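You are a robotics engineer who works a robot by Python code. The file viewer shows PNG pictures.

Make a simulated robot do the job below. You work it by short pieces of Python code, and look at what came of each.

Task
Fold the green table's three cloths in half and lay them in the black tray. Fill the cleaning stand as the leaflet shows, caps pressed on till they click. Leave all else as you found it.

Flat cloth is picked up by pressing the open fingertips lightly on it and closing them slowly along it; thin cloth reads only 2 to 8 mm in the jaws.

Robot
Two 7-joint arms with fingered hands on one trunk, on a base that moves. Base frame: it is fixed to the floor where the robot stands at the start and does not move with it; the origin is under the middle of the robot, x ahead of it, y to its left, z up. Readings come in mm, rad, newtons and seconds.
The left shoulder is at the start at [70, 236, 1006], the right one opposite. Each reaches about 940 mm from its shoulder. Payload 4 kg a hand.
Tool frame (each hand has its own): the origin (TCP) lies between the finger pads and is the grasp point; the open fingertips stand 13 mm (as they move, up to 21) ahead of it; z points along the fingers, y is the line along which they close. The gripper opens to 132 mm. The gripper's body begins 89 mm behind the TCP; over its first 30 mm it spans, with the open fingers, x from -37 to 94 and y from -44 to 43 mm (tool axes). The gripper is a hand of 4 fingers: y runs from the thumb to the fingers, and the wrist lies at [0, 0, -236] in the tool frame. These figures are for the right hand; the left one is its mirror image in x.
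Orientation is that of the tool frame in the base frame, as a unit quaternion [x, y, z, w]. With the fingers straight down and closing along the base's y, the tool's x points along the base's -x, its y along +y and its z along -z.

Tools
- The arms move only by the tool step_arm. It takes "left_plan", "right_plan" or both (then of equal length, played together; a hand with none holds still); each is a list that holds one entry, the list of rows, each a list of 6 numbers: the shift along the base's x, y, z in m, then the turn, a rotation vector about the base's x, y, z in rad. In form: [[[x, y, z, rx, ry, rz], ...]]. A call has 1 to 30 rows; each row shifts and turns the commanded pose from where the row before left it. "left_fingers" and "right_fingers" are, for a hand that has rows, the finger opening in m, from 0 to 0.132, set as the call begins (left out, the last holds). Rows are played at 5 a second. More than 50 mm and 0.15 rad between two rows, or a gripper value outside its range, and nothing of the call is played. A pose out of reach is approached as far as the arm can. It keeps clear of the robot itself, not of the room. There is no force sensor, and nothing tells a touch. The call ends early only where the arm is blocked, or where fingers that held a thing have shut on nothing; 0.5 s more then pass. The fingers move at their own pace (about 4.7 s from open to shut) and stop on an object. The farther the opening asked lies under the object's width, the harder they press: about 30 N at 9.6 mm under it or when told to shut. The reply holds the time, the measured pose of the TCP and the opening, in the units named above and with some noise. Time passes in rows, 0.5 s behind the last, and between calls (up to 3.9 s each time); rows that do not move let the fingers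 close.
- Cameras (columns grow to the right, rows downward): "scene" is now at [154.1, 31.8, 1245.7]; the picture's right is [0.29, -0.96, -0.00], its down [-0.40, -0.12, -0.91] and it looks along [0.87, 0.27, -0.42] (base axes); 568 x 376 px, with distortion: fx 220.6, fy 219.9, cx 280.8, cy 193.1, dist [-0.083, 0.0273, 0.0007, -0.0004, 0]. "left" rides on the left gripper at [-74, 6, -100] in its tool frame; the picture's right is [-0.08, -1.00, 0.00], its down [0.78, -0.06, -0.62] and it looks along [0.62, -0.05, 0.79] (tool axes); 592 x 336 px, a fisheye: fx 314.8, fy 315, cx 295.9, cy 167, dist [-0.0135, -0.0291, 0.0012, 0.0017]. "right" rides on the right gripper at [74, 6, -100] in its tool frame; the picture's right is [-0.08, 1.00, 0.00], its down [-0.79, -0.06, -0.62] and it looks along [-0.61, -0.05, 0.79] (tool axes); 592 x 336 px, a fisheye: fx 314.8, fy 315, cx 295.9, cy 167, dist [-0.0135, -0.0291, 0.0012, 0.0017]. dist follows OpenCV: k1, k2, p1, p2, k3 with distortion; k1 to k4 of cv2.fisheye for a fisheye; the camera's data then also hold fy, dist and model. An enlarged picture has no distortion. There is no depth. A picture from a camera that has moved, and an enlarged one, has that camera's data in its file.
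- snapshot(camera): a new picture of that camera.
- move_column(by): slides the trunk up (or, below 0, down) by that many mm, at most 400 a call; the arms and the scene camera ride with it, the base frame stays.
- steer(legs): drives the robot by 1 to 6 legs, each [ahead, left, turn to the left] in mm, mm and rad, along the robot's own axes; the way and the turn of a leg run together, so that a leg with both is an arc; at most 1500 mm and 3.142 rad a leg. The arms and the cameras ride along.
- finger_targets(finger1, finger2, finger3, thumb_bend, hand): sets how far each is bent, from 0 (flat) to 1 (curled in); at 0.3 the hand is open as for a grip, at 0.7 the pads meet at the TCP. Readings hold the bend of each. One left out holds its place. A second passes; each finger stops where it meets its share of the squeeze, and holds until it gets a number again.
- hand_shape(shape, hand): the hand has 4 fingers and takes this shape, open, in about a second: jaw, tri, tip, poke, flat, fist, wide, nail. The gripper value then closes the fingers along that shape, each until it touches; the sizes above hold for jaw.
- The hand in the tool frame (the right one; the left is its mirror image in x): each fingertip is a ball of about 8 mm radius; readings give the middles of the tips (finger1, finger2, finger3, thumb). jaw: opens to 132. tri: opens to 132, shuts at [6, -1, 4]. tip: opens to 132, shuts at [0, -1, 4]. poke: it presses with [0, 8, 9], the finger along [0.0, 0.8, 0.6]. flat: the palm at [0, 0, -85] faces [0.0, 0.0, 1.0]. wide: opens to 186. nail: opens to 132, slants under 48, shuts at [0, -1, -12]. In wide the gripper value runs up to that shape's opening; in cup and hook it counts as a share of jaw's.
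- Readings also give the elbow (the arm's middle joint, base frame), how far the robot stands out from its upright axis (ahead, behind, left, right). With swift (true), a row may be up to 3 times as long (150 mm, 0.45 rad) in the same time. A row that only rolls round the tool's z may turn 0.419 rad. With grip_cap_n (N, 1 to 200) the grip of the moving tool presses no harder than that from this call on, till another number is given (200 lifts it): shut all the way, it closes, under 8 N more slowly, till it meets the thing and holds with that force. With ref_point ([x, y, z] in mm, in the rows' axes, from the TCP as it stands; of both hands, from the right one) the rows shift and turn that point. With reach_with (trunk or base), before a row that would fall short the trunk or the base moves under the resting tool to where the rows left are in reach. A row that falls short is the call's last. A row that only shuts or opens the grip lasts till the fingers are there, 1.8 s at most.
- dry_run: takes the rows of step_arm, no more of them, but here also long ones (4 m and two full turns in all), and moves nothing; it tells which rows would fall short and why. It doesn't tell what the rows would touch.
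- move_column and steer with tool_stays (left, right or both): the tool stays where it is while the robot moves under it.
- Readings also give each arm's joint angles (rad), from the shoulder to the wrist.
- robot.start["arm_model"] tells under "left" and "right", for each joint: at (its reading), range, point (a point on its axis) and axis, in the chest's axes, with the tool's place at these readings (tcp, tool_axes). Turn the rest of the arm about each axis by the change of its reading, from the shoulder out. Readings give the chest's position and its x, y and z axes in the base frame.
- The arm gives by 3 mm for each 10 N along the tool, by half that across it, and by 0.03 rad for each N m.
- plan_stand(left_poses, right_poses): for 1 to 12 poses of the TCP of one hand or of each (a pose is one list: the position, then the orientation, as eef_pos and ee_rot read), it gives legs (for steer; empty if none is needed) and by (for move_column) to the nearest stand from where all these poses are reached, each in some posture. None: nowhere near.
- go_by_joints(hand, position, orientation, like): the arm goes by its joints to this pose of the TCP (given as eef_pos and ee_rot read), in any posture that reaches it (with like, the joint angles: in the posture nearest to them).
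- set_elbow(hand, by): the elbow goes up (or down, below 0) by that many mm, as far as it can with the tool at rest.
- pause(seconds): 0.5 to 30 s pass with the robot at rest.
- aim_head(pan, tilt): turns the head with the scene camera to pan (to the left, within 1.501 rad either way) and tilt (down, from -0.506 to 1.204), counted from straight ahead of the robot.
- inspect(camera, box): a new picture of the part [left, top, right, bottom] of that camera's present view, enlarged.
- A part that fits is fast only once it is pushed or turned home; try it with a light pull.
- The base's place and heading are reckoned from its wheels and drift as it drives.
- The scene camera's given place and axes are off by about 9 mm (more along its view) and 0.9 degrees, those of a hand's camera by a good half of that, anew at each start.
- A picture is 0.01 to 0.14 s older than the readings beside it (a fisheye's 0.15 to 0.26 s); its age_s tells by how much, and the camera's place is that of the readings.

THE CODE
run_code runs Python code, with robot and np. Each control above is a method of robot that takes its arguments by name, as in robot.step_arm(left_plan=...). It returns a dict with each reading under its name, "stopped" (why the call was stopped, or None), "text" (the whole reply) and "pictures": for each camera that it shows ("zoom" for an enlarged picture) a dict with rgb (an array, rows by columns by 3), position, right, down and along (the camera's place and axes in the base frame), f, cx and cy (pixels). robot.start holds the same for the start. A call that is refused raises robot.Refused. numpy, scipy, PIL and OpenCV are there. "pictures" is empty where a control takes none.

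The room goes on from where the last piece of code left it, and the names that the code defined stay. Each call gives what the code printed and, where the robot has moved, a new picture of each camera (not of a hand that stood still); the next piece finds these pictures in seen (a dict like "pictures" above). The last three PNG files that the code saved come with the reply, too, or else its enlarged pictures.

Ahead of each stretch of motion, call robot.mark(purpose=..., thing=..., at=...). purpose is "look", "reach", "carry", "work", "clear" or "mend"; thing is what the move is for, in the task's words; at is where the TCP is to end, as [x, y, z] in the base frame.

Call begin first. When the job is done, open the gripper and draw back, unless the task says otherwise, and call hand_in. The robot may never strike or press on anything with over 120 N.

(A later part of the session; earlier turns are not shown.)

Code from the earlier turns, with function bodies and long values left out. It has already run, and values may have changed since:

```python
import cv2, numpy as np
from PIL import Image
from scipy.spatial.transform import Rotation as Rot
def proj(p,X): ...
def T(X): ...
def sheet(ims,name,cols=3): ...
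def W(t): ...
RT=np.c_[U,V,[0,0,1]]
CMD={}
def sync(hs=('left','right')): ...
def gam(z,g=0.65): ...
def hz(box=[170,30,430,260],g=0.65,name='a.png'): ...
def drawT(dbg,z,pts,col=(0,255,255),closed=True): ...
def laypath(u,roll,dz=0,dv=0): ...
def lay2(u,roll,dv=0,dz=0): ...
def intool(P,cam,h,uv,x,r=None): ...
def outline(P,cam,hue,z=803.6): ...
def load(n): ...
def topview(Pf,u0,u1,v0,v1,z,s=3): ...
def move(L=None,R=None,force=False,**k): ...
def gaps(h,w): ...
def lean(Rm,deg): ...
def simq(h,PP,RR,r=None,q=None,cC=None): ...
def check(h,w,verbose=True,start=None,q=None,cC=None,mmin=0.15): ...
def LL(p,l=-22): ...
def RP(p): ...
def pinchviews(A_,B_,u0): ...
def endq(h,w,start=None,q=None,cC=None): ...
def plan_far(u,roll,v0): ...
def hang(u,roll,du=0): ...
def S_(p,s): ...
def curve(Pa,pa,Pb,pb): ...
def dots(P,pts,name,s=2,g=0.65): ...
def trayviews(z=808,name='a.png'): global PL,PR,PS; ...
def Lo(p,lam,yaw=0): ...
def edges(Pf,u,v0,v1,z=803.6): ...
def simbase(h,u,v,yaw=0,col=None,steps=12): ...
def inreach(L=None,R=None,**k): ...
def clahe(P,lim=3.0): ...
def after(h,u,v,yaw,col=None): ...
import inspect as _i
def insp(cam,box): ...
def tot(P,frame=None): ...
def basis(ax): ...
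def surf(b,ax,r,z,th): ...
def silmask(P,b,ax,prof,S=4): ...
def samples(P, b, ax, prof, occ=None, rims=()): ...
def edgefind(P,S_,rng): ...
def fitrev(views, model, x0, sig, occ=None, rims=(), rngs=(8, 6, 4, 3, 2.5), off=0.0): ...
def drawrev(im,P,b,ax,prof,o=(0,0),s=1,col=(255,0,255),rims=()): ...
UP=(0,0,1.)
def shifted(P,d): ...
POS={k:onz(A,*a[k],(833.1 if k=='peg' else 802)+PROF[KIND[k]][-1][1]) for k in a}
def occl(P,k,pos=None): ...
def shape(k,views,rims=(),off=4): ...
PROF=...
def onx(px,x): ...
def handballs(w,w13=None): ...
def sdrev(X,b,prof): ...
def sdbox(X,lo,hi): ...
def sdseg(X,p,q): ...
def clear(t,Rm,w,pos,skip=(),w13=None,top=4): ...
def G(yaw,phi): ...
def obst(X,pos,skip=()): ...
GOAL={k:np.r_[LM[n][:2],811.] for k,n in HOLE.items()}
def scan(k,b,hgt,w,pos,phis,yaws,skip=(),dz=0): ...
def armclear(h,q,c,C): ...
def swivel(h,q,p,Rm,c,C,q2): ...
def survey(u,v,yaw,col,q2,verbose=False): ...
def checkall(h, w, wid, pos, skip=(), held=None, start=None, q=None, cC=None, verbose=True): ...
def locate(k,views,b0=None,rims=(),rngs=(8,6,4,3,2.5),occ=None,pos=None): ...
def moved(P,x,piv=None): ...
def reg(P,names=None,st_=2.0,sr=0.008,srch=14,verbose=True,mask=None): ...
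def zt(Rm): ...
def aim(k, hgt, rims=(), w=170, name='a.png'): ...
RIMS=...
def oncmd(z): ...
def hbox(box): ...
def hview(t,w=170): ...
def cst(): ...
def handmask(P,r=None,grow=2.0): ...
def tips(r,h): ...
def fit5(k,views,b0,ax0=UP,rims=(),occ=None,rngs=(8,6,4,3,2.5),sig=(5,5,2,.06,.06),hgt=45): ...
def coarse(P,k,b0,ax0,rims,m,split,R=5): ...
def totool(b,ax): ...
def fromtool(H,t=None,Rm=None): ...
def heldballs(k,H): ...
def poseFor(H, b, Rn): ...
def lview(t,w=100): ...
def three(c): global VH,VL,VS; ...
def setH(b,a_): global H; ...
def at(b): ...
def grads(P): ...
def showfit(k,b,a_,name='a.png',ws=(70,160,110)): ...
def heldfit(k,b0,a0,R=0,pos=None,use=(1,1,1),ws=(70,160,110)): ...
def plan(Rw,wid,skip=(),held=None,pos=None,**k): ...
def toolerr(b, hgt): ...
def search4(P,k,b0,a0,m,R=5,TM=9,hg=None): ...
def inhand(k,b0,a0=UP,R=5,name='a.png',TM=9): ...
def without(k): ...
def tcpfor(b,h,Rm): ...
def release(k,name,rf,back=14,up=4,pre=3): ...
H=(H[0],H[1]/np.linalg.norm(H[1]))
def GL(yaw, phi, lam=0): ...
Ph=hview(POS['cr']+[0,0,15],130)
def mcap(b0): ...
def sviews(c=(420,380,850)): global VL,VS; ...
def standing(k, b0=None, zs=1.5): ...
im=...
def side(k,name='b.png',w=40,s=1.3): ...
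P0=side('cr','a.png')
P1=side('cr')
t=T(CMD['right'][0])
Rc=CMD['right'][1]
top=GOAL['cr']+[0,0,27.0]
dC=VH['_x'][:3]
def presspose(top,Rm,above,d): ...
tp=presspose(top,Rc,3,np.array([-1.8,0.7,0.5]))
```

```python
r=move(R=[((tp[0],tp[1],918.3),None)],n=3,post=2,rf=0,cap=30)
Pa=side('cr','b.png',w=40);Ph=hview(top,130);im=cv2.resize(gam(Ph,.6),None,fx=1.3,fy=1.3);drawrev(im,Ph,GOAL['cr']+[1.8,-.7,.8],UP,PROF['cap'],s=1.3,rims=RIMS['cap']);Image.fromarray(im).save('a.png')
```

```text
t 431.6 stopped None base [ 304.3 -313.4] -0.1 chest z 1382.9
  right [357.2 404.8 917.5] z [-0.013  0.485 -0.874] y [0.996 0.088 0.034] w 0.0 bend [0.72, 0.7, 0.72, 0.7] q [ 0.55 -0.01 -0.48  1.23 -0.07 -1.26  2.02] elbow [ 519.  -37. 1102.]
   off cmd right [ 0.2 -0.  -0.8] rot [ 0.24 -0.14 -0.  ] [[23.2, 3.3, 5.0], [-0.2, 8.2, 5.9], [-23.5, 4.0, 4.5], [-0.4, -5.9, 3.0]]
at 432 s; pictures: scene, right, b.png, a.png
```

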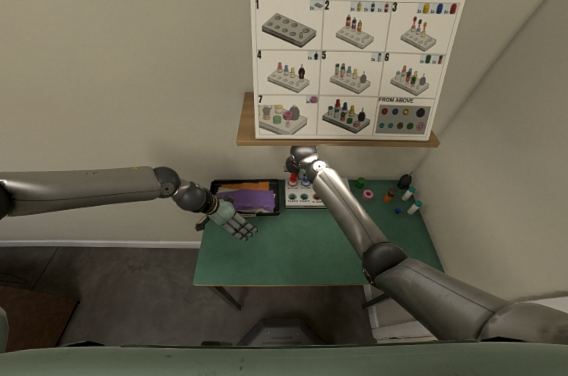

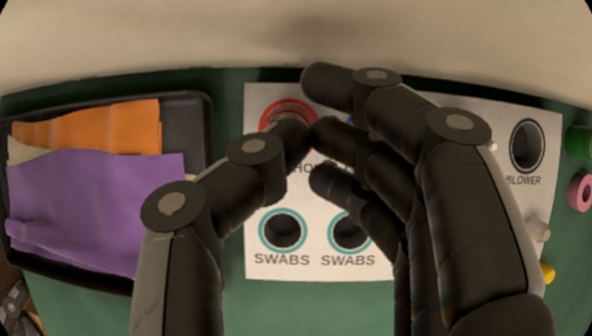

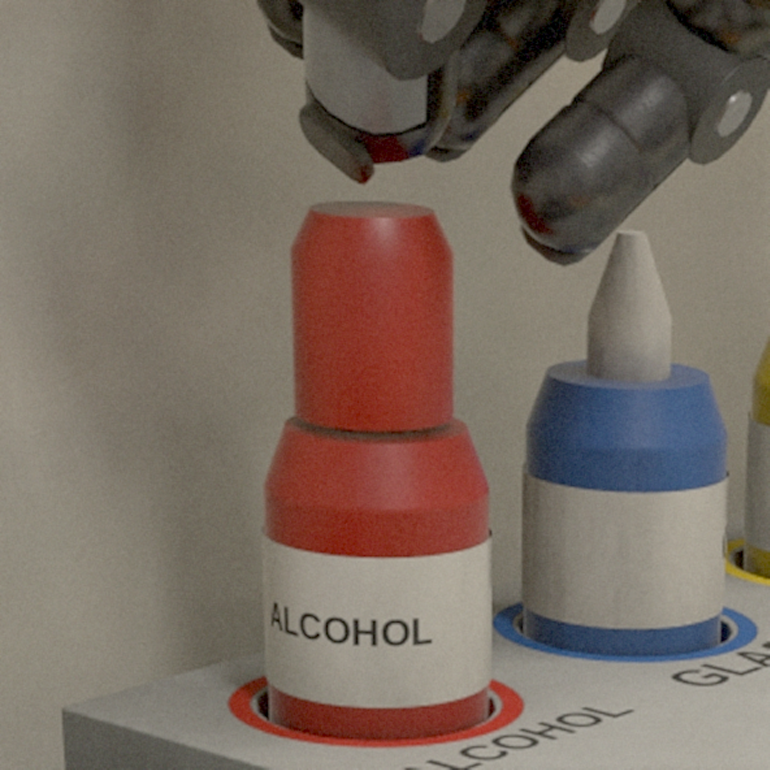

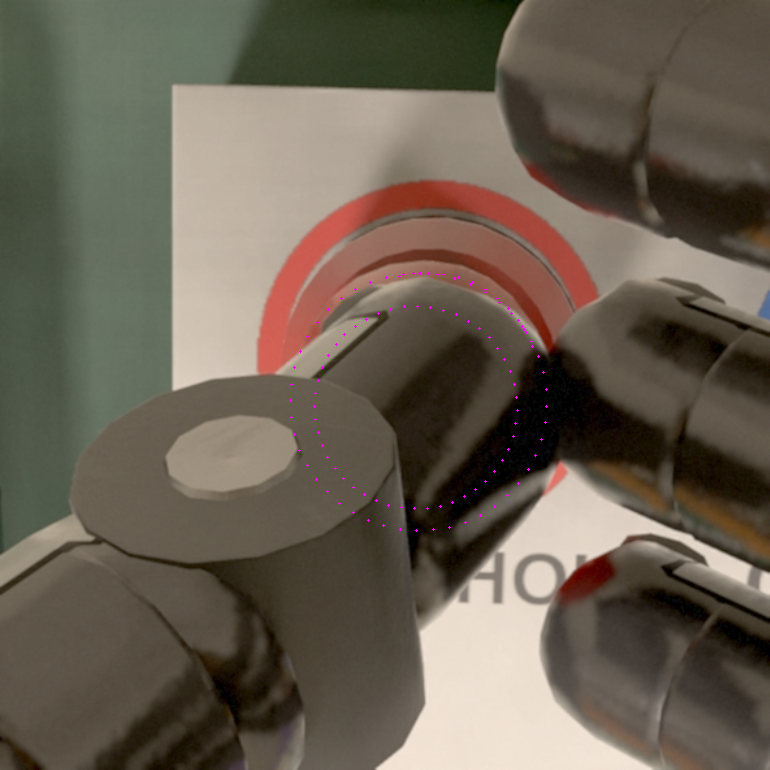

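```python
t=T(CMD['right'][0])
r=move(R=[(t+[0,0,-11.5],None)],n=4,post=1)
Pb=side('cr','b.png',w=40)
def gapview(k,name='a.png',ps=()):
    P=lview(GOAL[k]+[0,0,2],100);u,v=proj(P,GOAL[k]+[0,0,0])[0].astype(int);im=gam(P,.55)[v-50:v+50,u-110:u+110][::-1,::-1];return cv2.resize(im,None,fx=4,fy=4,interpolation=cv2.INTER_CUBIC)
sheet([gam(P,.6)[::-1,::-1] for P in (Pa,Pb)],'a.png',2)
```

```text
t 433.1 stopped None base [ 304.3 -313.4] -0.1 chest z 1382.9
  right [356.7 405.1 907.6] z [-0.015  0.486 -0.874] y [0.995 0.09  0.033] w 0.0 bend [0.76, 0.66, 0.76, 0.74] q [ 0.55 -0.02 -0.49  1.2  -0.06 -1.24  2.02] elbow [ 519.  -37. 1101.]
   off cmd right [-0.4  0.3  0.8] rot [ 0.33 -0.07  0.1 ] [[23.1, -5.0, 0.6], [-0.1, 12.7, 7.4], [-23.3, -4.8, 0.8], [0.0, 4.7, -1.7]]
at 434 s; pictures: scene, right, b.png, a.png
```

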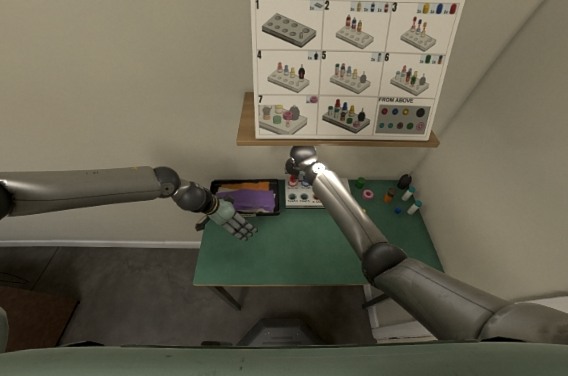

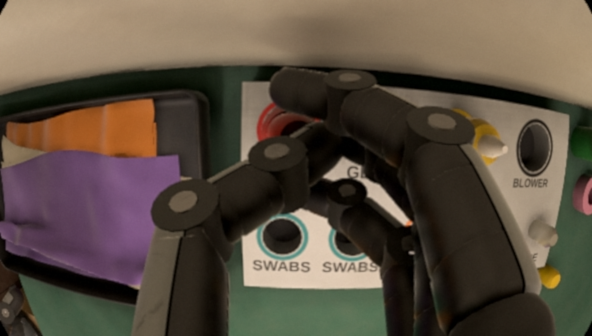

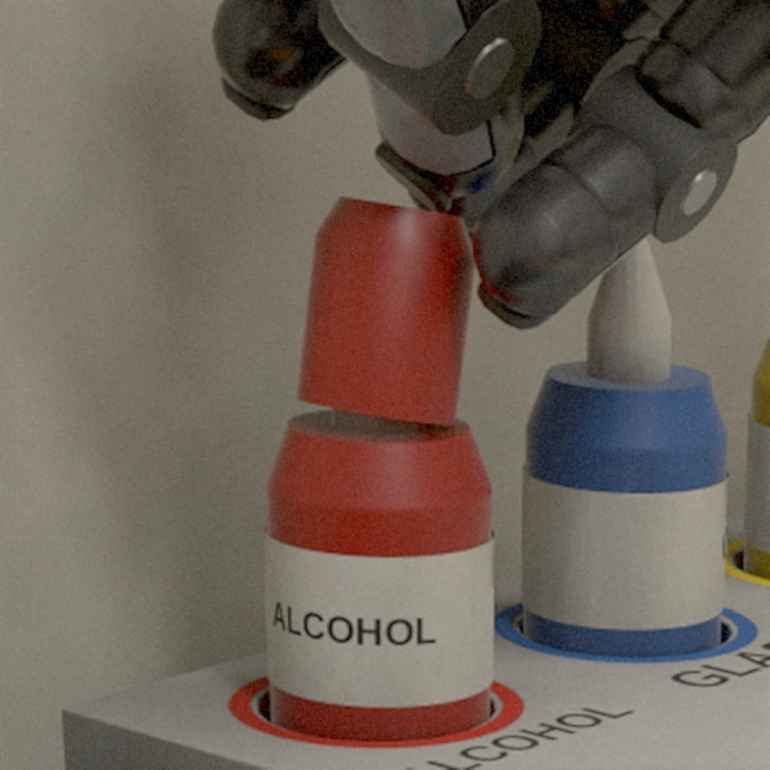

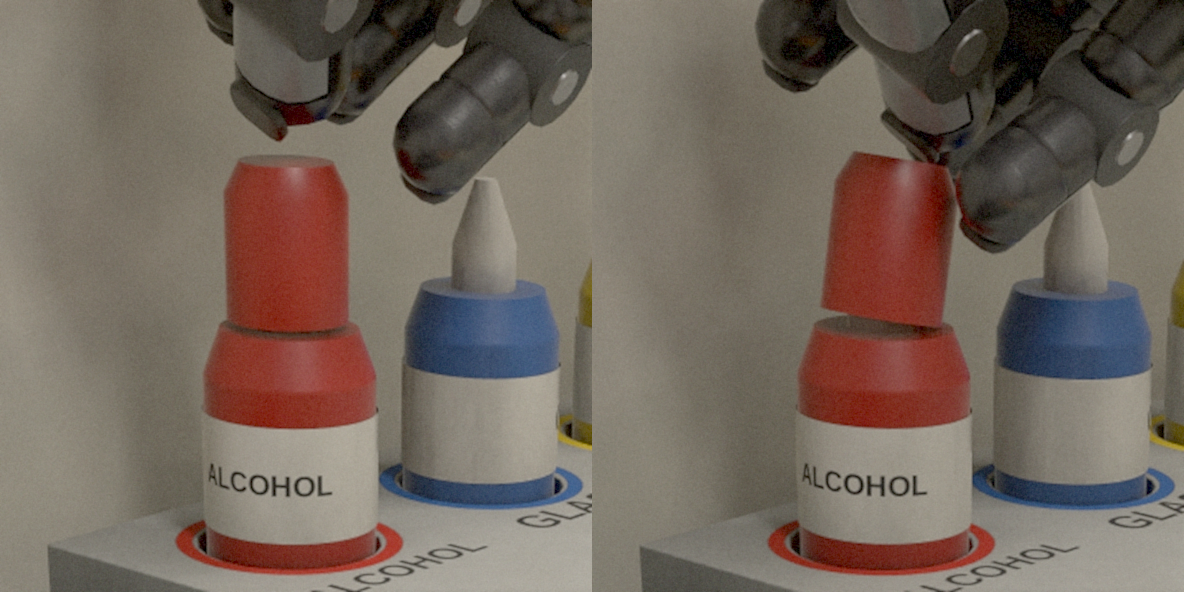

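```python
t=T(CMD['right'][0]);Rc=CMD['right'][1]
robot.mark(purpose='clear',thing='red cap',at=list(W(t+[6,-14,10])))
r=move(R=[(t+[0,-1,8],None),(t+[6,-16,11],GL(5,32,2))],n=4,post=1)
Pb=side('cr','b.png',w=40)
POS['cr']=GOAL['cr']+[0,0,1.2]
Rg=GL(0,29.5,3);g=tcpfor(POS['cy'],19.6,Rg);ap=-zt(Rg)*.3+np.array([0,0,.7]);ap/=np.linalg.norm(ap);t=T(CMD['right'][0])
Rw=[(t+[30,-45,-2],GL(5,32,2)),((540,285,895),GL(2,30,3)),(g+45*ap+[-5,0,0],Rg),(g+20*ap+[2,0,0],Rg)]
ok,cl=plan(Rw,31,vmax=38)
```

```text
t 435.1 stopped None base [ 304.3 -313.4] -0.1 chest z 1382.9
  right [362.5 388.9 917.2] z [-0.021  0.53  -0.848] y [0.996 0.088 0.03 ] w 0.0 bend [0.73, 0.67, 0.73, 0.74] q [ 0.48  0.04 -0.52  1.35 -0.03 -1.25  2.02] elbow [ 535.  -57. 1087.]
   off cmd right [-0.5  0.  -0.6] rot [-0.04  0.25  0.06] [[22.9, 0.5, 3.7], [-0.4, 11.0, 6.8], [-23.4, 1.1, 4.4], [0.0, -0.7, 0.0]]
right OK shelf gap 72, wall gap 251, err 0.1, margin 0.44 (j2) end [ 0.01  0.14  0.13  1.67 -0.35 -1.16  1.81] marg 0.54 elbow [ 590. -206. 1040.] j5 [ 627.   73. 1045.]
  clear [(9.8, 'cr', 'th', [363, 389, 918]), (11.8, 'cy', 'th', [621, 266, 845]), (15.2, 'shelf', 'wrist', [363, 389, 918]), (18.6, 'red', 'th', [363, 389, 918]), (20.8, 'table', 'f3', [621, 266, 845])]
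every row is in reach
at 435 s; pictures: scene, right, b.png
```

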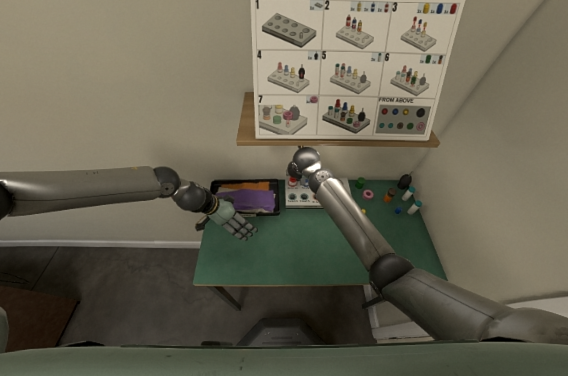

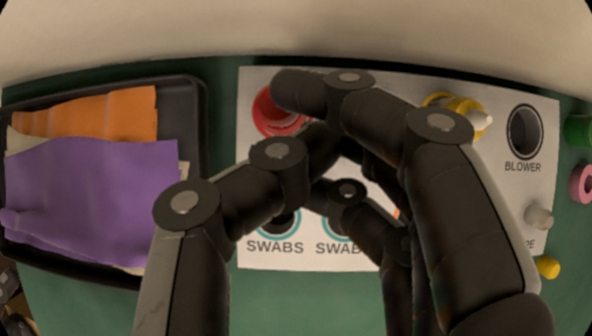

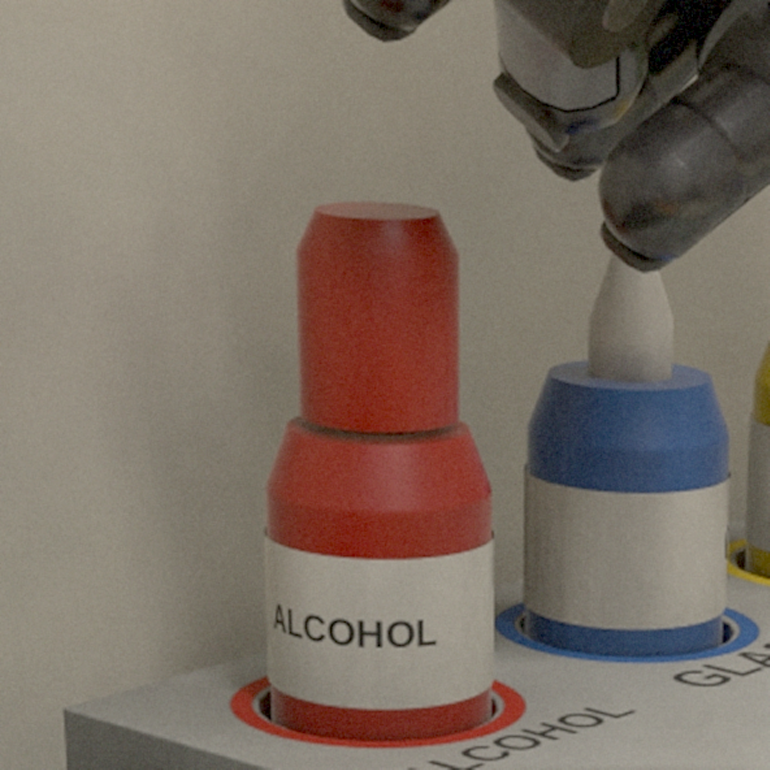

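```python
robot.mark(purpose='reach',thing='yellow cap',at=list(W(g)))
r=move(R=Rw,vmax=38,post=1,rf=32,cap=200)
b=aim('cy',20,RIMS['cap'],w=130,name='b.png')
g=tcpfor(np.r_[b[:2],802.],19.6,Rg)+[0.6,0,0]
if np.linalg.norm((b-POS['cy'])[:2])<5:
    r=move(R=[(g+9*ap,Rg),(g,Rg)],n=4,post=1)
    b=aim('cy',20,RIMS['cap'],w=130);d=toolerr(b,19.6)
```

```text
t 438.2 stopped None base [ 304.3 -313.4] -0.1 chest z 1382.6
  right [620.3 266.  844.6] z [ 0.042  0.497 -0.867] y [0.999 0.006 0.052] w 31.3 bend [0.6, 0.6, 0.6, 0.61] q [ 0.    0.16  0.12  1.68 -0.38 -1.14  1.86] elbow [ 598. -209. 1040.]
   off cmd right [-0.7  0.2 -0.6] rot [0.26 0.03 0.34] [[22.6, 23.4, 5.1], [-1.1, 23.9, 4.4], [-22.9, 23.7, 4.9], [0.3, -26.1, 4.0]]
cy seen at [623.7 270.7 801.1] shift [ 2.5 -0.3 -0.9] res 0.21
t 439.3 stopped None base [ 304.3 -313.4] -0.1 chest z 1382.7
  right [621.4 269.5 826.7] z [ 0.043  0.498 -0.866] y [0.999 0.005 0.053] w 31.5 bend [0.6, 0.6, 0.61, 0.61] q [ 0.01  0.18  0.09  1.62 -0.34 -1.09  1.85] elbow [ 602. -208. 1042.]
   off cmd right [-0.9  1.   1.3] rot [ 0.34 -0.04  0.33] [[22.6, 23.4, 5.1], [-1.1, 23.9, 4.4], [-22.9, 23.7, 4.9], [0.3, -26.1, 4.0]]
cy seen at [625.1 269.6 799.5] shift [ 3.9 -1.4 -2.5] res 0.23
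needed shift [ 0.85 -1.06 -2.52] along closing line 0.72
at 439 s; pictures: scene, right, b.png, a.png
```

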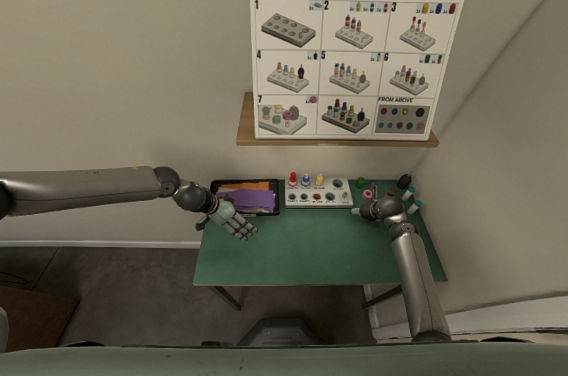

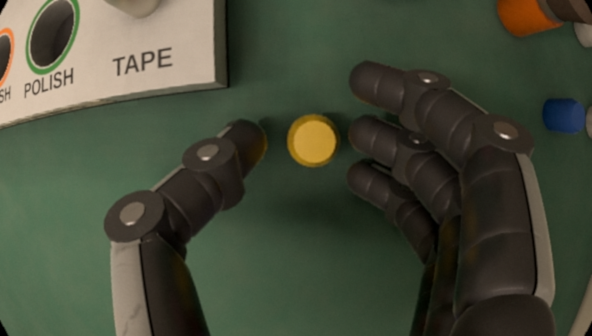

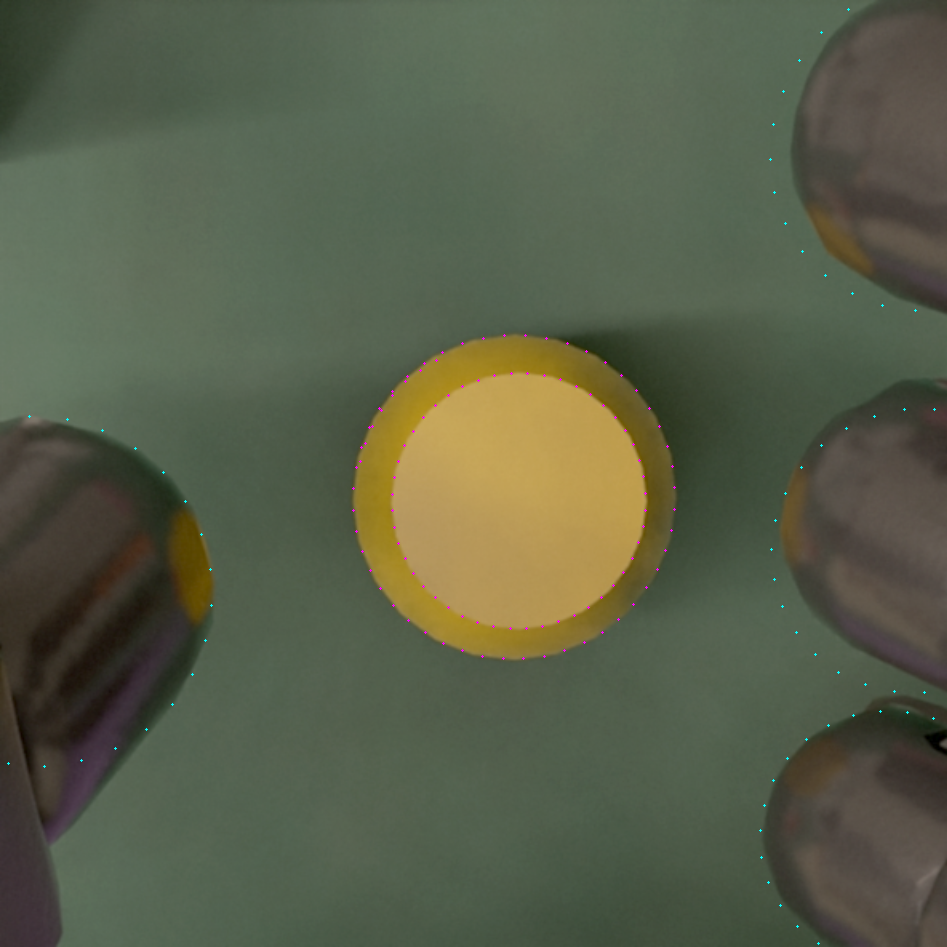

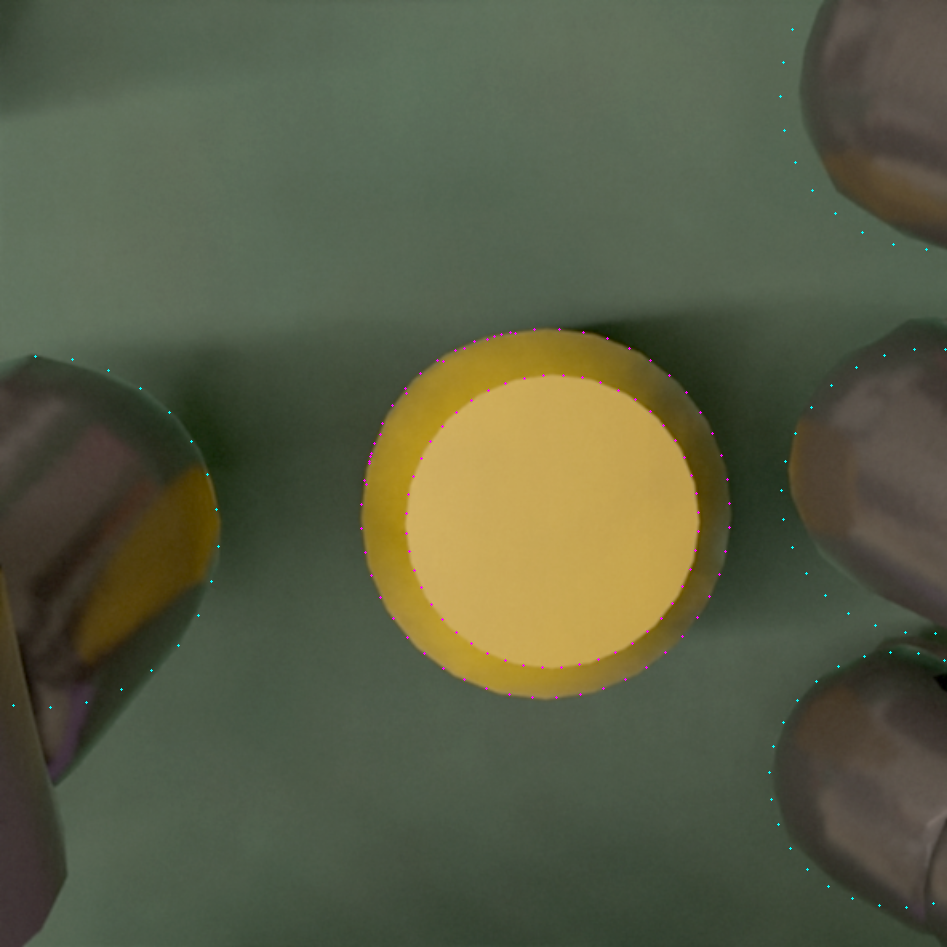

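```python
r=move(R=[(T(CMD['right'][0])+[0.8,-1.0,0.7],Rg)],n=1,post=3,rf=16,cap=16)
bb,ax=inhand('cy',np.r_[b[:2],800.5],TM=12,name='c.png')
ax=ax*[.2,.2,1];ax/=np.linalg.norm(ax);setH(np.r_[bb[:2],800.8],ax);t0=T(CMD['right'][0]);pos=without('cy')
t1,R1=poseFor(H,GOAL['cy']+[2.5,0,24],GL(8,30.5,2))
Rw=[(t0+[0,0,22],Rg),(t0+[-25,14,64],GL(2,30,3)),((520,355,914),GL(5,32,3)),(t1+[14,-14,1],RT@Rot.from_euler('x',1,degrees=True).as_matrix()@RT.T@R1),(t1,R1)]
ok,cl=plan(Rw,16,skip=('table',),held=heldballs('cy',H),pos=pos,vmax=34)
if ok and cl>3 and np.degrees(np.arccos(ax[2]))<1.5:
    robot.mark(purpose='carry',thing='yellow cap',at=list(W(t1-[0,0,24])))
    r=move(R=Rw,vmax=34,post=1)
    three(GOAL['cy']+[0,0,10]);b0,a0=inhand('cy',*fromtool(H),name='b.png',TM=6);b,a_=heldfit('cy',b0+VH['_x'][:3]*[1,1,0],a0,R=4,ws=(70,110,90))
```

```text
t 440.6 stopped None base [ 304.3 -313.4] -0.1 chest z 1382.6
  right [622.  268.1 826.2] z [ 0.043  0.495 -0.868] y [0.999 0.007 0.054] w 18.3 bend [0.68, 0.64, 0.66, 0.65] q [ 0.    0.18  0.1   1.62 -0.34 -1.09  1.85] elbow [ 603. -208. 1041.]
   off cmd right [-1.1  0.6  0.1] rot [ 0.16 -0.07  0.4 ] [[22.5, 12.8, 2.3], [-0.1, 19.3, 4.8], [-23.2, 16.4, 3.9], [0.4, -13.8, 2.6]]
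cy in hand [624.6 268.1 801.7] tilt [ 2.5 -0.4] 0.11
right OK shelf gap 64, wall gap 245, err 0.0, margin 0.47 (j2) end [ 0.48  0.07 -0.25  1.32 -0.24 -1.25  1.91] marg 0.47 elbow [ 557.  -55. 1088.] j5 [ 498.  219. 1114.]
  clear [(4.4, 'yel', 'held', [463, 401, 920]), (7.8, 'shelf', 'wrist', [460, 404, 920]), (13.3, 'back', 'cam', [459, 405, 920]), (20.4, 'peg', 'held', [558, 318, 906]), (23.7, 'stand', 'th', [623, 267, 826])]
every row is in reach
t 443.1 stopped None base [ 304.3 -313.4] -0.1 chest z 1382.3
  right [457.7 405.5 919.7] z [-0.022  0.495 -0.868] y [0.988 0.145 0.058] w 16.8 bend [0.66, 0.64, 0.65, 0.65] q [ 0.46  0.07 -0.25  1.35 -0.25 -1.26  1.91] elbow [ 557.  -59. 1086.]
   off cmd right [-1.5  0.4 -0.3] rot [0.11 0.19 0.33] [[22.5, 14.7, 5.4], [0.4, 17.1, 4.9], [-23.2, 16.4, 3.9], [-0.3, -16.9, 2.5]]
reg [-1.2 -1.4  1. ] [ 0.03 -0.06  0.02] pts {'alc': 40, 'gla': 39, 'deg': 31, 'blo': 40, 'sw1': 60, 'sw2': 60, 'bru': 60, 'pol': 60} res 0.25
reg [ 0.2 -0.4 -0.1] [ 0.02 -0.04 -0.08] pts {'alc': 26, 'gla': 39, 'deg': 19, 'blo': 39, 'sw1': 60, 'sw2': 59, 'bru': 58, 'pol': 55} res 0.29
reg [-3.4 -1.2  1. ] [0.34 0.27 0.38] pts {'alc': 23, 'gla': 0, 'deg': 1, 'blo': 0, 'sw1': 0, 'sw2': 0, 'bru': 52, 'pol': 35} res 0.22
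cy in hand [460.7 406.4 894.4] tilt [-0.4 -1. ] 0.25
cy base [456.5 406.6 895.4] tilt [ 0.2 -1.9] off goal [-1.8  0.7 24.7] [50, 89]
at 443 s; pictures: scene, right, c.png, b.png, a.png
```

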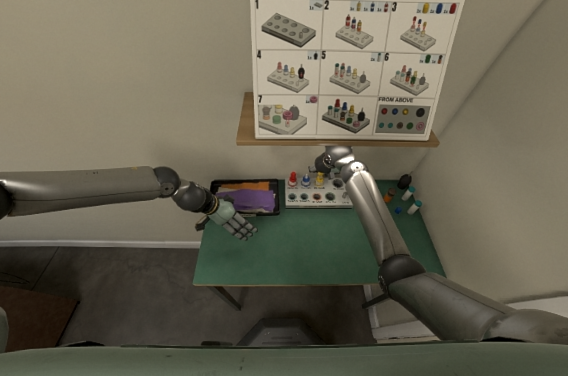

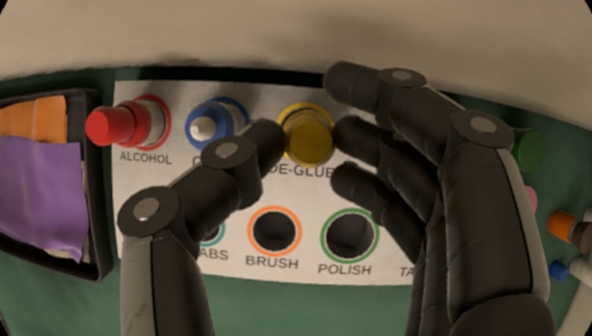

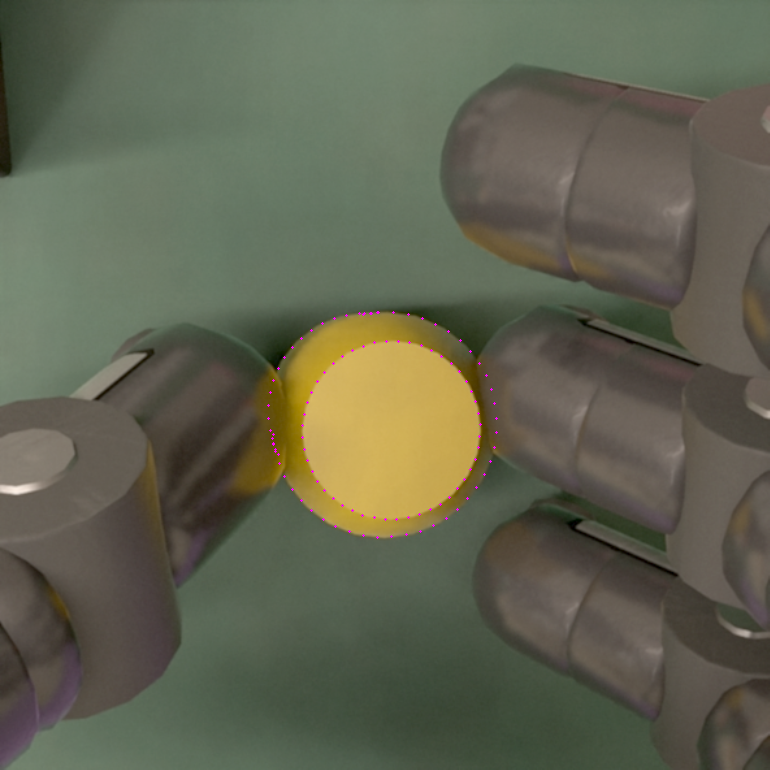

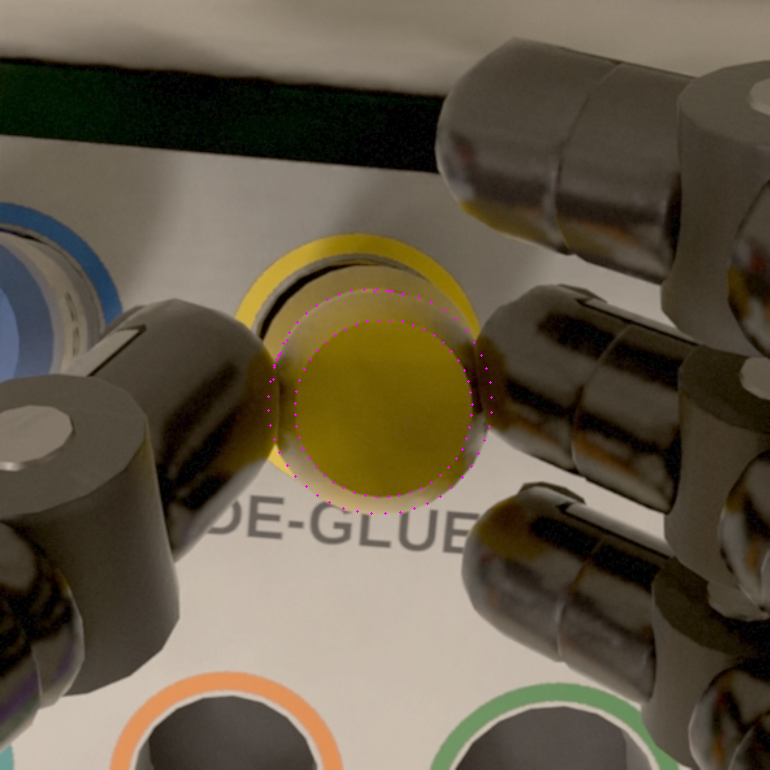

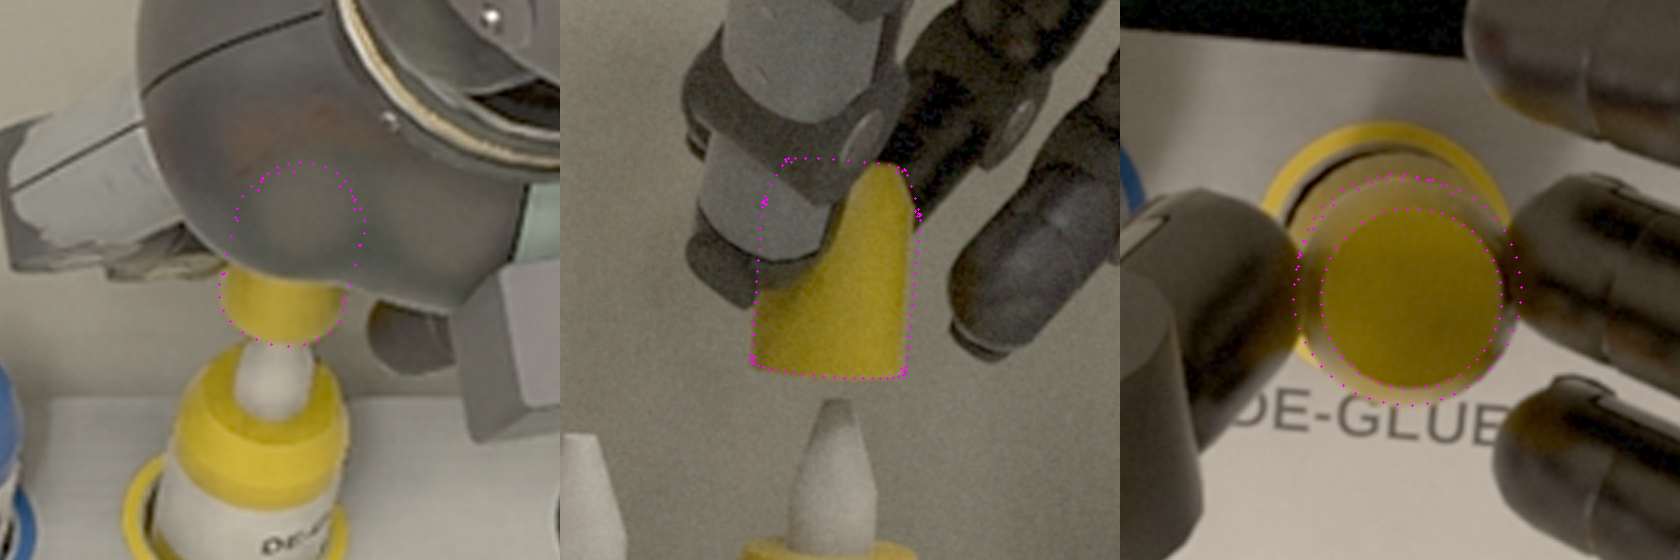

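```python
setH(b+[0.5,0,0],a_)
r=move(R=[at(GOAL['cy']+[0,0,21.5]),at(GOAL['cy']+[0,0,6])],n=5,post=1,rf=12.5,cap=30)
three(GOAL['cy']+[0,0,0]);b,a_=heldfit('cy',*fromtool(H),R=2,ws=(70,110,90))
```

```text
right BAD shelf gap 64, wall gap 321, err 0.1, margin 0.46 (j2) end [ 0.49  0.07 -0.25  1.26 -0.25 -1.24  1.9 ] marg 0.47 elbow [ 555.  -50. 1091.] j5 [ 498.  226. 1103.]
Traceback (most recent call last):
  File "code269", line 2, in <module>
    r=move(R=[at(GOAL['cy']+[0,0,21.5]),at(GOAL['cy']+[0,0,6])],n=5,post=1,rf=12.5,cap=30)
  File "code55", line 17, in move
    if w is not None and not k.get('dry') and not force: assert check(h,w,False),'clearance check failed'
                                                                ~~~~~^^^^^^^^^^^
AssertionError: clearance check failed
at 443 s; pictures: none, as the robot has not moved
```

```python
exec(_i.getsource(check).replace('worst>64','worst>57'))
r=move(R=[at(GOAL['cy']+[0,0,21.5]),at(GOAL['cy']+[0,0,6])],n=5,post=1,rf=12.5,cap=30)
three(GOAL['cy']+[0,0,0]);b,a_=heldfit('cy',*fromtool(H),R=2,ws=(70,110,90))
```

```text
t 445.0 stopped None base [ 304.3 -313.4] -0.1 chest z 1382.2
  right [460.  405.1 900.9] z [-0.011  0.467 -0.884] y [0.987 0.146 0.065] w 16.0 bend [0.67, 0.64, 0.66, 0.65] q [ 0.48  0.07 -0.25  1.28 -0.24 -1.24  1.9 ] elbow [ 555.  -54. 1089.]
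   off cmd right [-0.3 -0.1 -0.4] rot [ 0.22 -0.25  0.26] [[22.8, 13.1, 4.0], [0.1, 18.6, 4.9], [-22.6, 15.2, 3.6], [0.3, -16.3, 2.6]]
reg [-1.  -0.7  0.8] [ 0.   -0.06  0.06] pts {'alc': 40, 'gla': 38, 'deg': 27, 'blo': 24, 'sw1': 60, 'sw2': 60, 'bru': 60, 'pol': 60} res 0.24
reg [ 0.  -0.5 -0.1] [ 0.04 -0.03 -0.06] pts {'alc': 26, 'gla': 39, 'deg': 20, 'blo': 36, 'sw1': 60, 'sw2': 59, 'bru': 58, 'pol': 56} res 0.31
reg [-3.7 -0.6  0.7] [ 0.37 -0.04  0.41] pts {'alc': 22, 'gla': 6, 'deg': 3, 'blo': 0, 'sw1': 9, 'sw2': 0, 'bru': 52, 'pol': 36} res 0.25
cy base [458.9 406.3 876.6] tilt [-0.4  0.3] off goal [0.6 0.4 5.9] [49, 98]
at 445 s; pictures: scene, right, a.png
```

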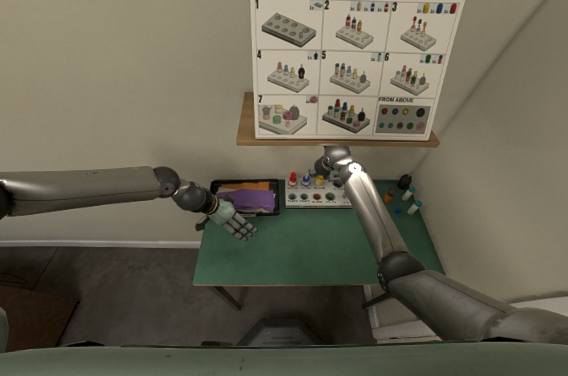

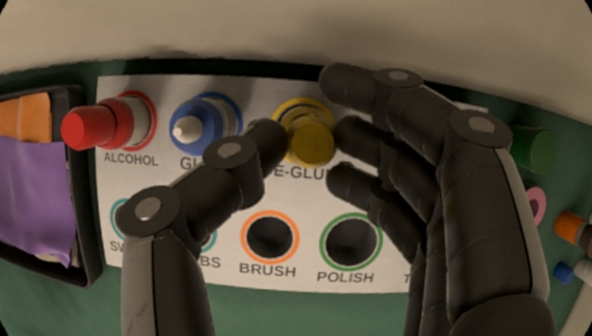

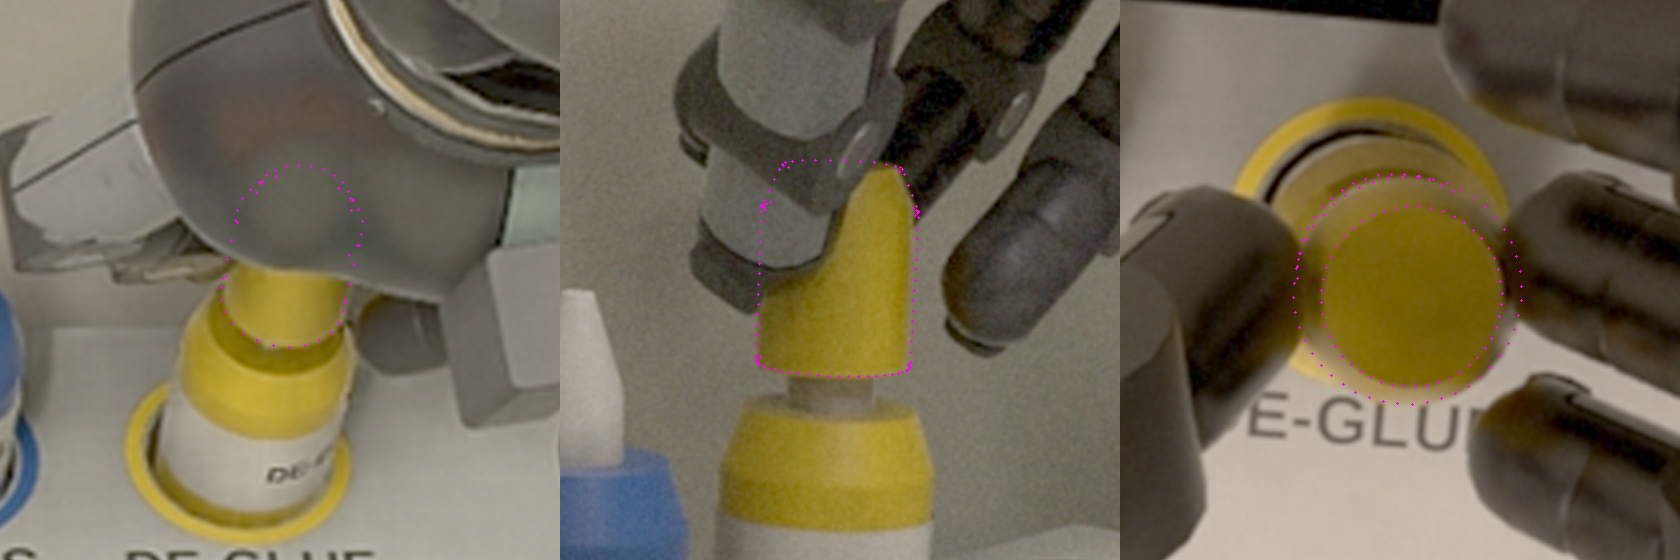

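```python
robot.mark(purpose='work',thing='yellow cap',at=list(CMD['right'][0]+[0,0,-13]))
t=T(CMD['right'][0])
r=move(R=[(t+[-0.5,-0.2,-13],None)],n=1)
P0=side('cy','b.png',w=34)
```

```text
t 445.7 stopped None base [ 304.3 -313.4] -0.1 chest z 1382.4
  right [458.7 405.6 889.9] z [-0.011  0.47  -0.883] y [0.987 0.146 0.065] w 15.5 bend [0.67, 0.65, 0.66, 0.66] q [ 0.48  0.07 -0.27  1.25 -0.23 -1.21  1.89] elbow [ 556.  -54. 1089.]
   off cmd right [-1.2  0.6  1.6] rot [ 0.38 -0.23  0.26] [[23.1, 14.1, 4.6], [0.1, 17.1, 4.9], [-22.6, 15.2, 3.6], [0.3, -16.3, 2.6]]
at 446 s; pictures: scene, right, b.png
```

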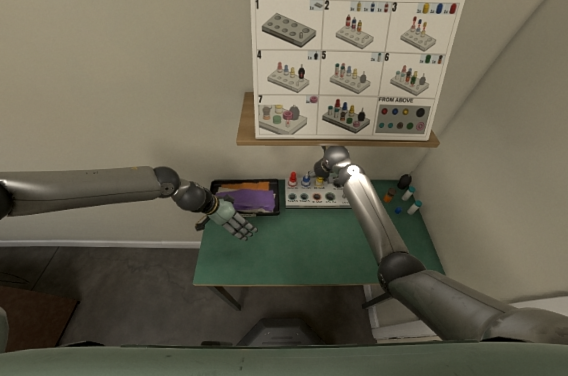

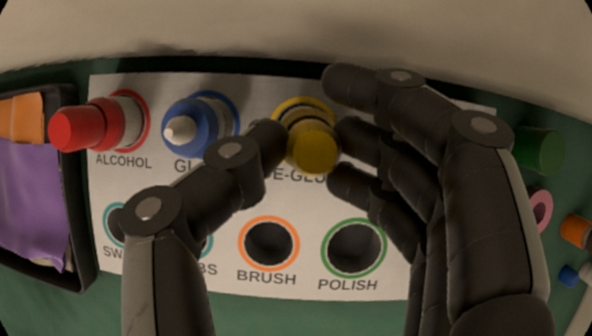

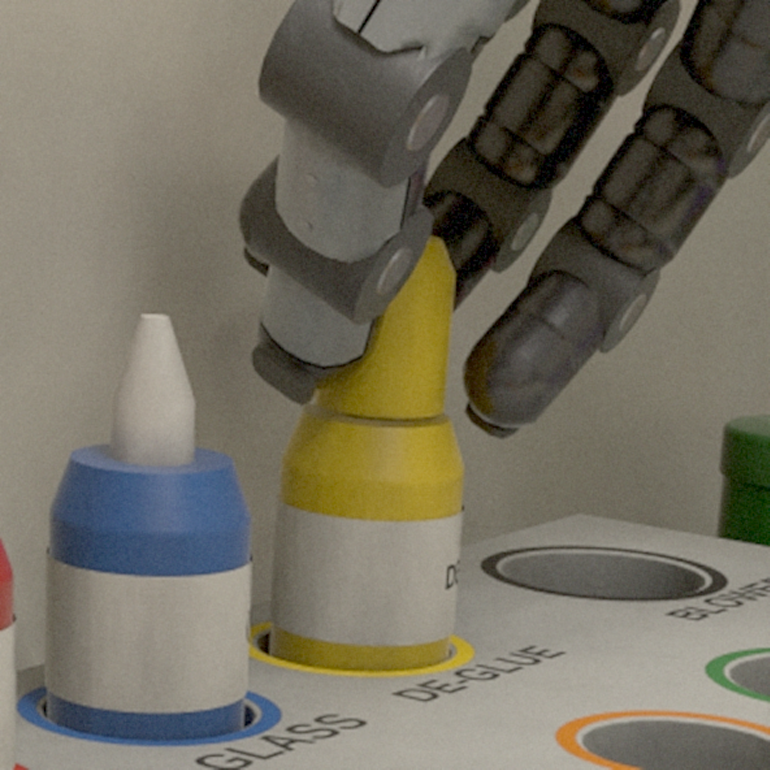

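```python
t=T(CMD['right'][0])
r=move(R=[(t+[0,0,7],None)],n=2,post=1)
P1=side('cy',w=34);sheet([gam(P,.6)[::-1,::-1] for P in (P0,P1)],'b.png',2)
```

```text
t 446.8 stopped None base [ 304.3 -313.4] -0.1 chest z 1382.2
  right [459.2 405.7 894.5] z [-0.012  0.466 -0.885] y [0.987 0.148 0.064] w 13.4 bend [0.67, 0.64, 0.66, 0.67] q [ 0.48  0.07 -0.26  1.26 -0.23 -1.23  1.89] elbow [ 555.  -54. 1089.]
   off cmd right [-0.7  0.7 -0.8] rot [ 0.12 -0.2   0.35] [[22.8, 12.7, 4.6], [-0.4, 16.8, 6.4], [-23.3, 13.5, 3.9], [0.4, -15.1, 4.6]]
at 447 s; pictures: scene, right, b.png
```

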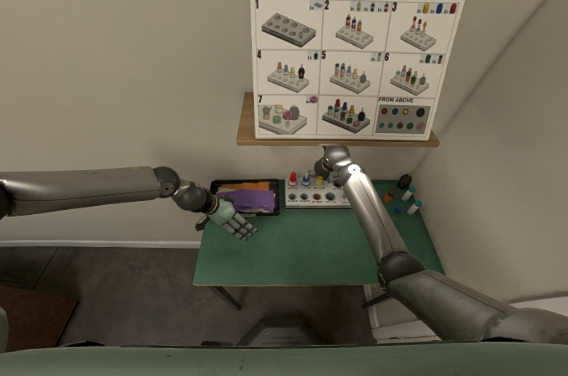

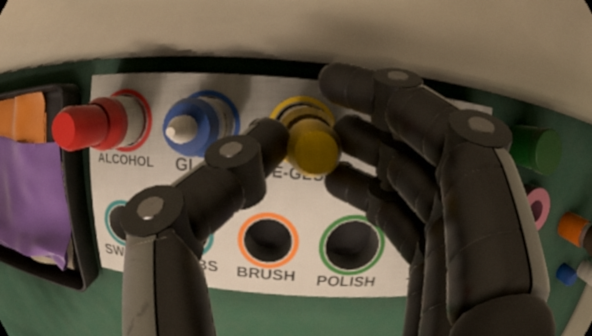

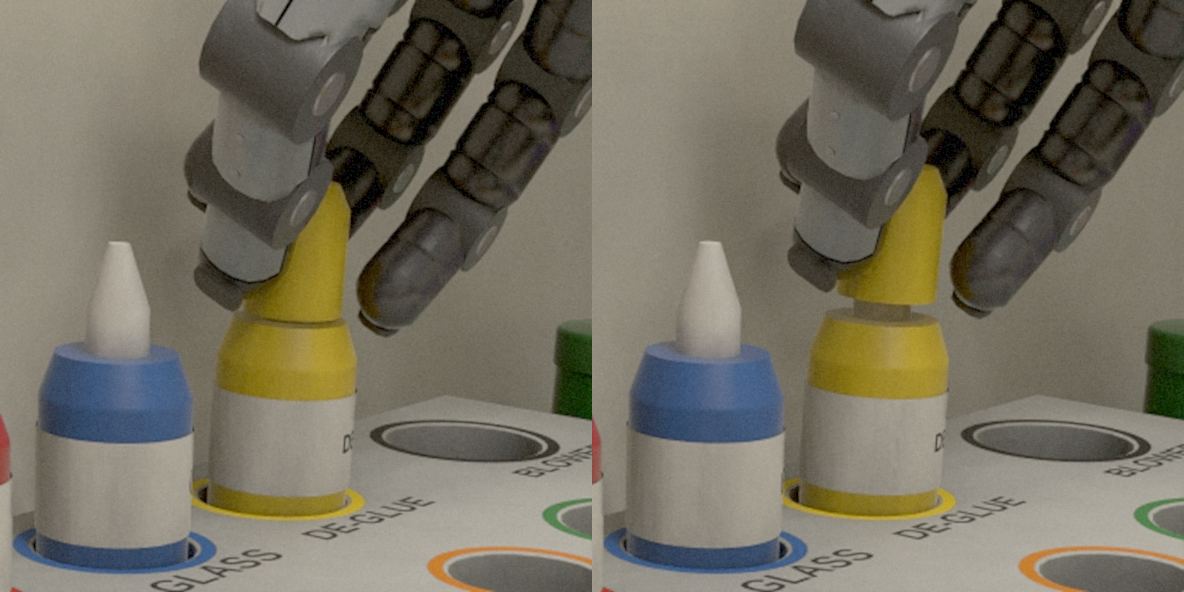

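```python
t=T(CMD['right'][0]);Rc=CMD['right'][1]
r=move(R=[(t+[0,0,8],None),(t+[0,0,-3.3],None)],n=5)
POS['cy']=GOAL['cy']+[0,0,1.2]
print(' '.join('%d:%.0f%s/%s'%(y,*clear(tcpfor(POS['cb'],20.3,GL(y,29.5,3)),GL(y,29.5,3),31,POS,('cb','table'))[0]) for y in range(-70,-29,5)))
t=T(CMD['right'][0]);Rg=GL(-58,29.5,3);g=tcpfor(POS['cb'],20.3,Rg);ap=-zt(Rg)*.4+np.array([0,0,.6]);ap/=np.linalg.norm(ap)
Rw=[(t-14*zt(Rc)+[0,0,4],Rc),(t+[26,-48,22],GL(2,31,3)),((620,285,900),GL(-30,30,3)),(g+50*ap+[-22,-4,0],GL(-54,29.5,3)),(g+20*ap+[2,0,0],Rg)]
ok,cl=plan(Rw,31,skip=('cy',),vmax=38);checkall('right',[(g,Rg)],31,POS,skip=('table',),start=(W(Rw[-1][0]),Rg))
```

```text
t 448.1 stopped None base [ 304.3 -313.4] -0.1 chest z 1382.3
  right [459.1 405.5 891.6] z [-0.012  0.466 -0.885] y [0.987 0.148 0.064] w 13.7 bend [0.67, 0.65, 0.66, 0.67] q [ 0.48  0.07 -0.26  1.26 -0.22 -1.22  1.88] elbow [ 555.  -55. 1088.]
   off cmd right [-0.8  0.5 -0.4] rot [ 0.12 -0.2   0.35] [[22.8, 12.7, 4.6], [0.5, 16.7, 5.4], [-23.3, 13.5, 3.9], [0.4, -17.2, 3.5]]
-70:-6bru/th -65:-1bru/th -60:4bru/th -55:8sw1/f1 -50:7sw1/f1 -45:7sw1/f1 -40:6sw1/f1 -35:5sw1/f1 -30:3sw1/f1
right OK shelf gap 71, wall gap 189, err 0.0, margin 0.46 (j2) end [ 0.26  0.39 -0.2   1.36  0.31 -1.36  2.41] marg 0.59 elbow [ 666. -128. 1078.] j5 [ 651.  151. 1043.]
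  clear [(8.0, 'bru', 'th', [769, 280, 846]), (8.9, 'back', 'cam', [460, 405, 892]), (9.6, 'yel', 'th', [460, 405, 892]), (10.0, 'sw1', 'f1', [769, 280, 846]), (12.7, 'cb', 'f2', [769, 280, 846])]
every row is in reach
  clear [(3.1, 'cb', 'f2', [771, 282, 826]), (5.5, 'bru', 'th', [771, 282, 828]), (8.0, 'sw1', 'f1', [771, 282, 826]), (56.0, 'tape', 'th', [771, 282, 826]), (57.0, 'sw2', 'f1', [771, 282, 826])]
at 448 s; pictures: scene
```

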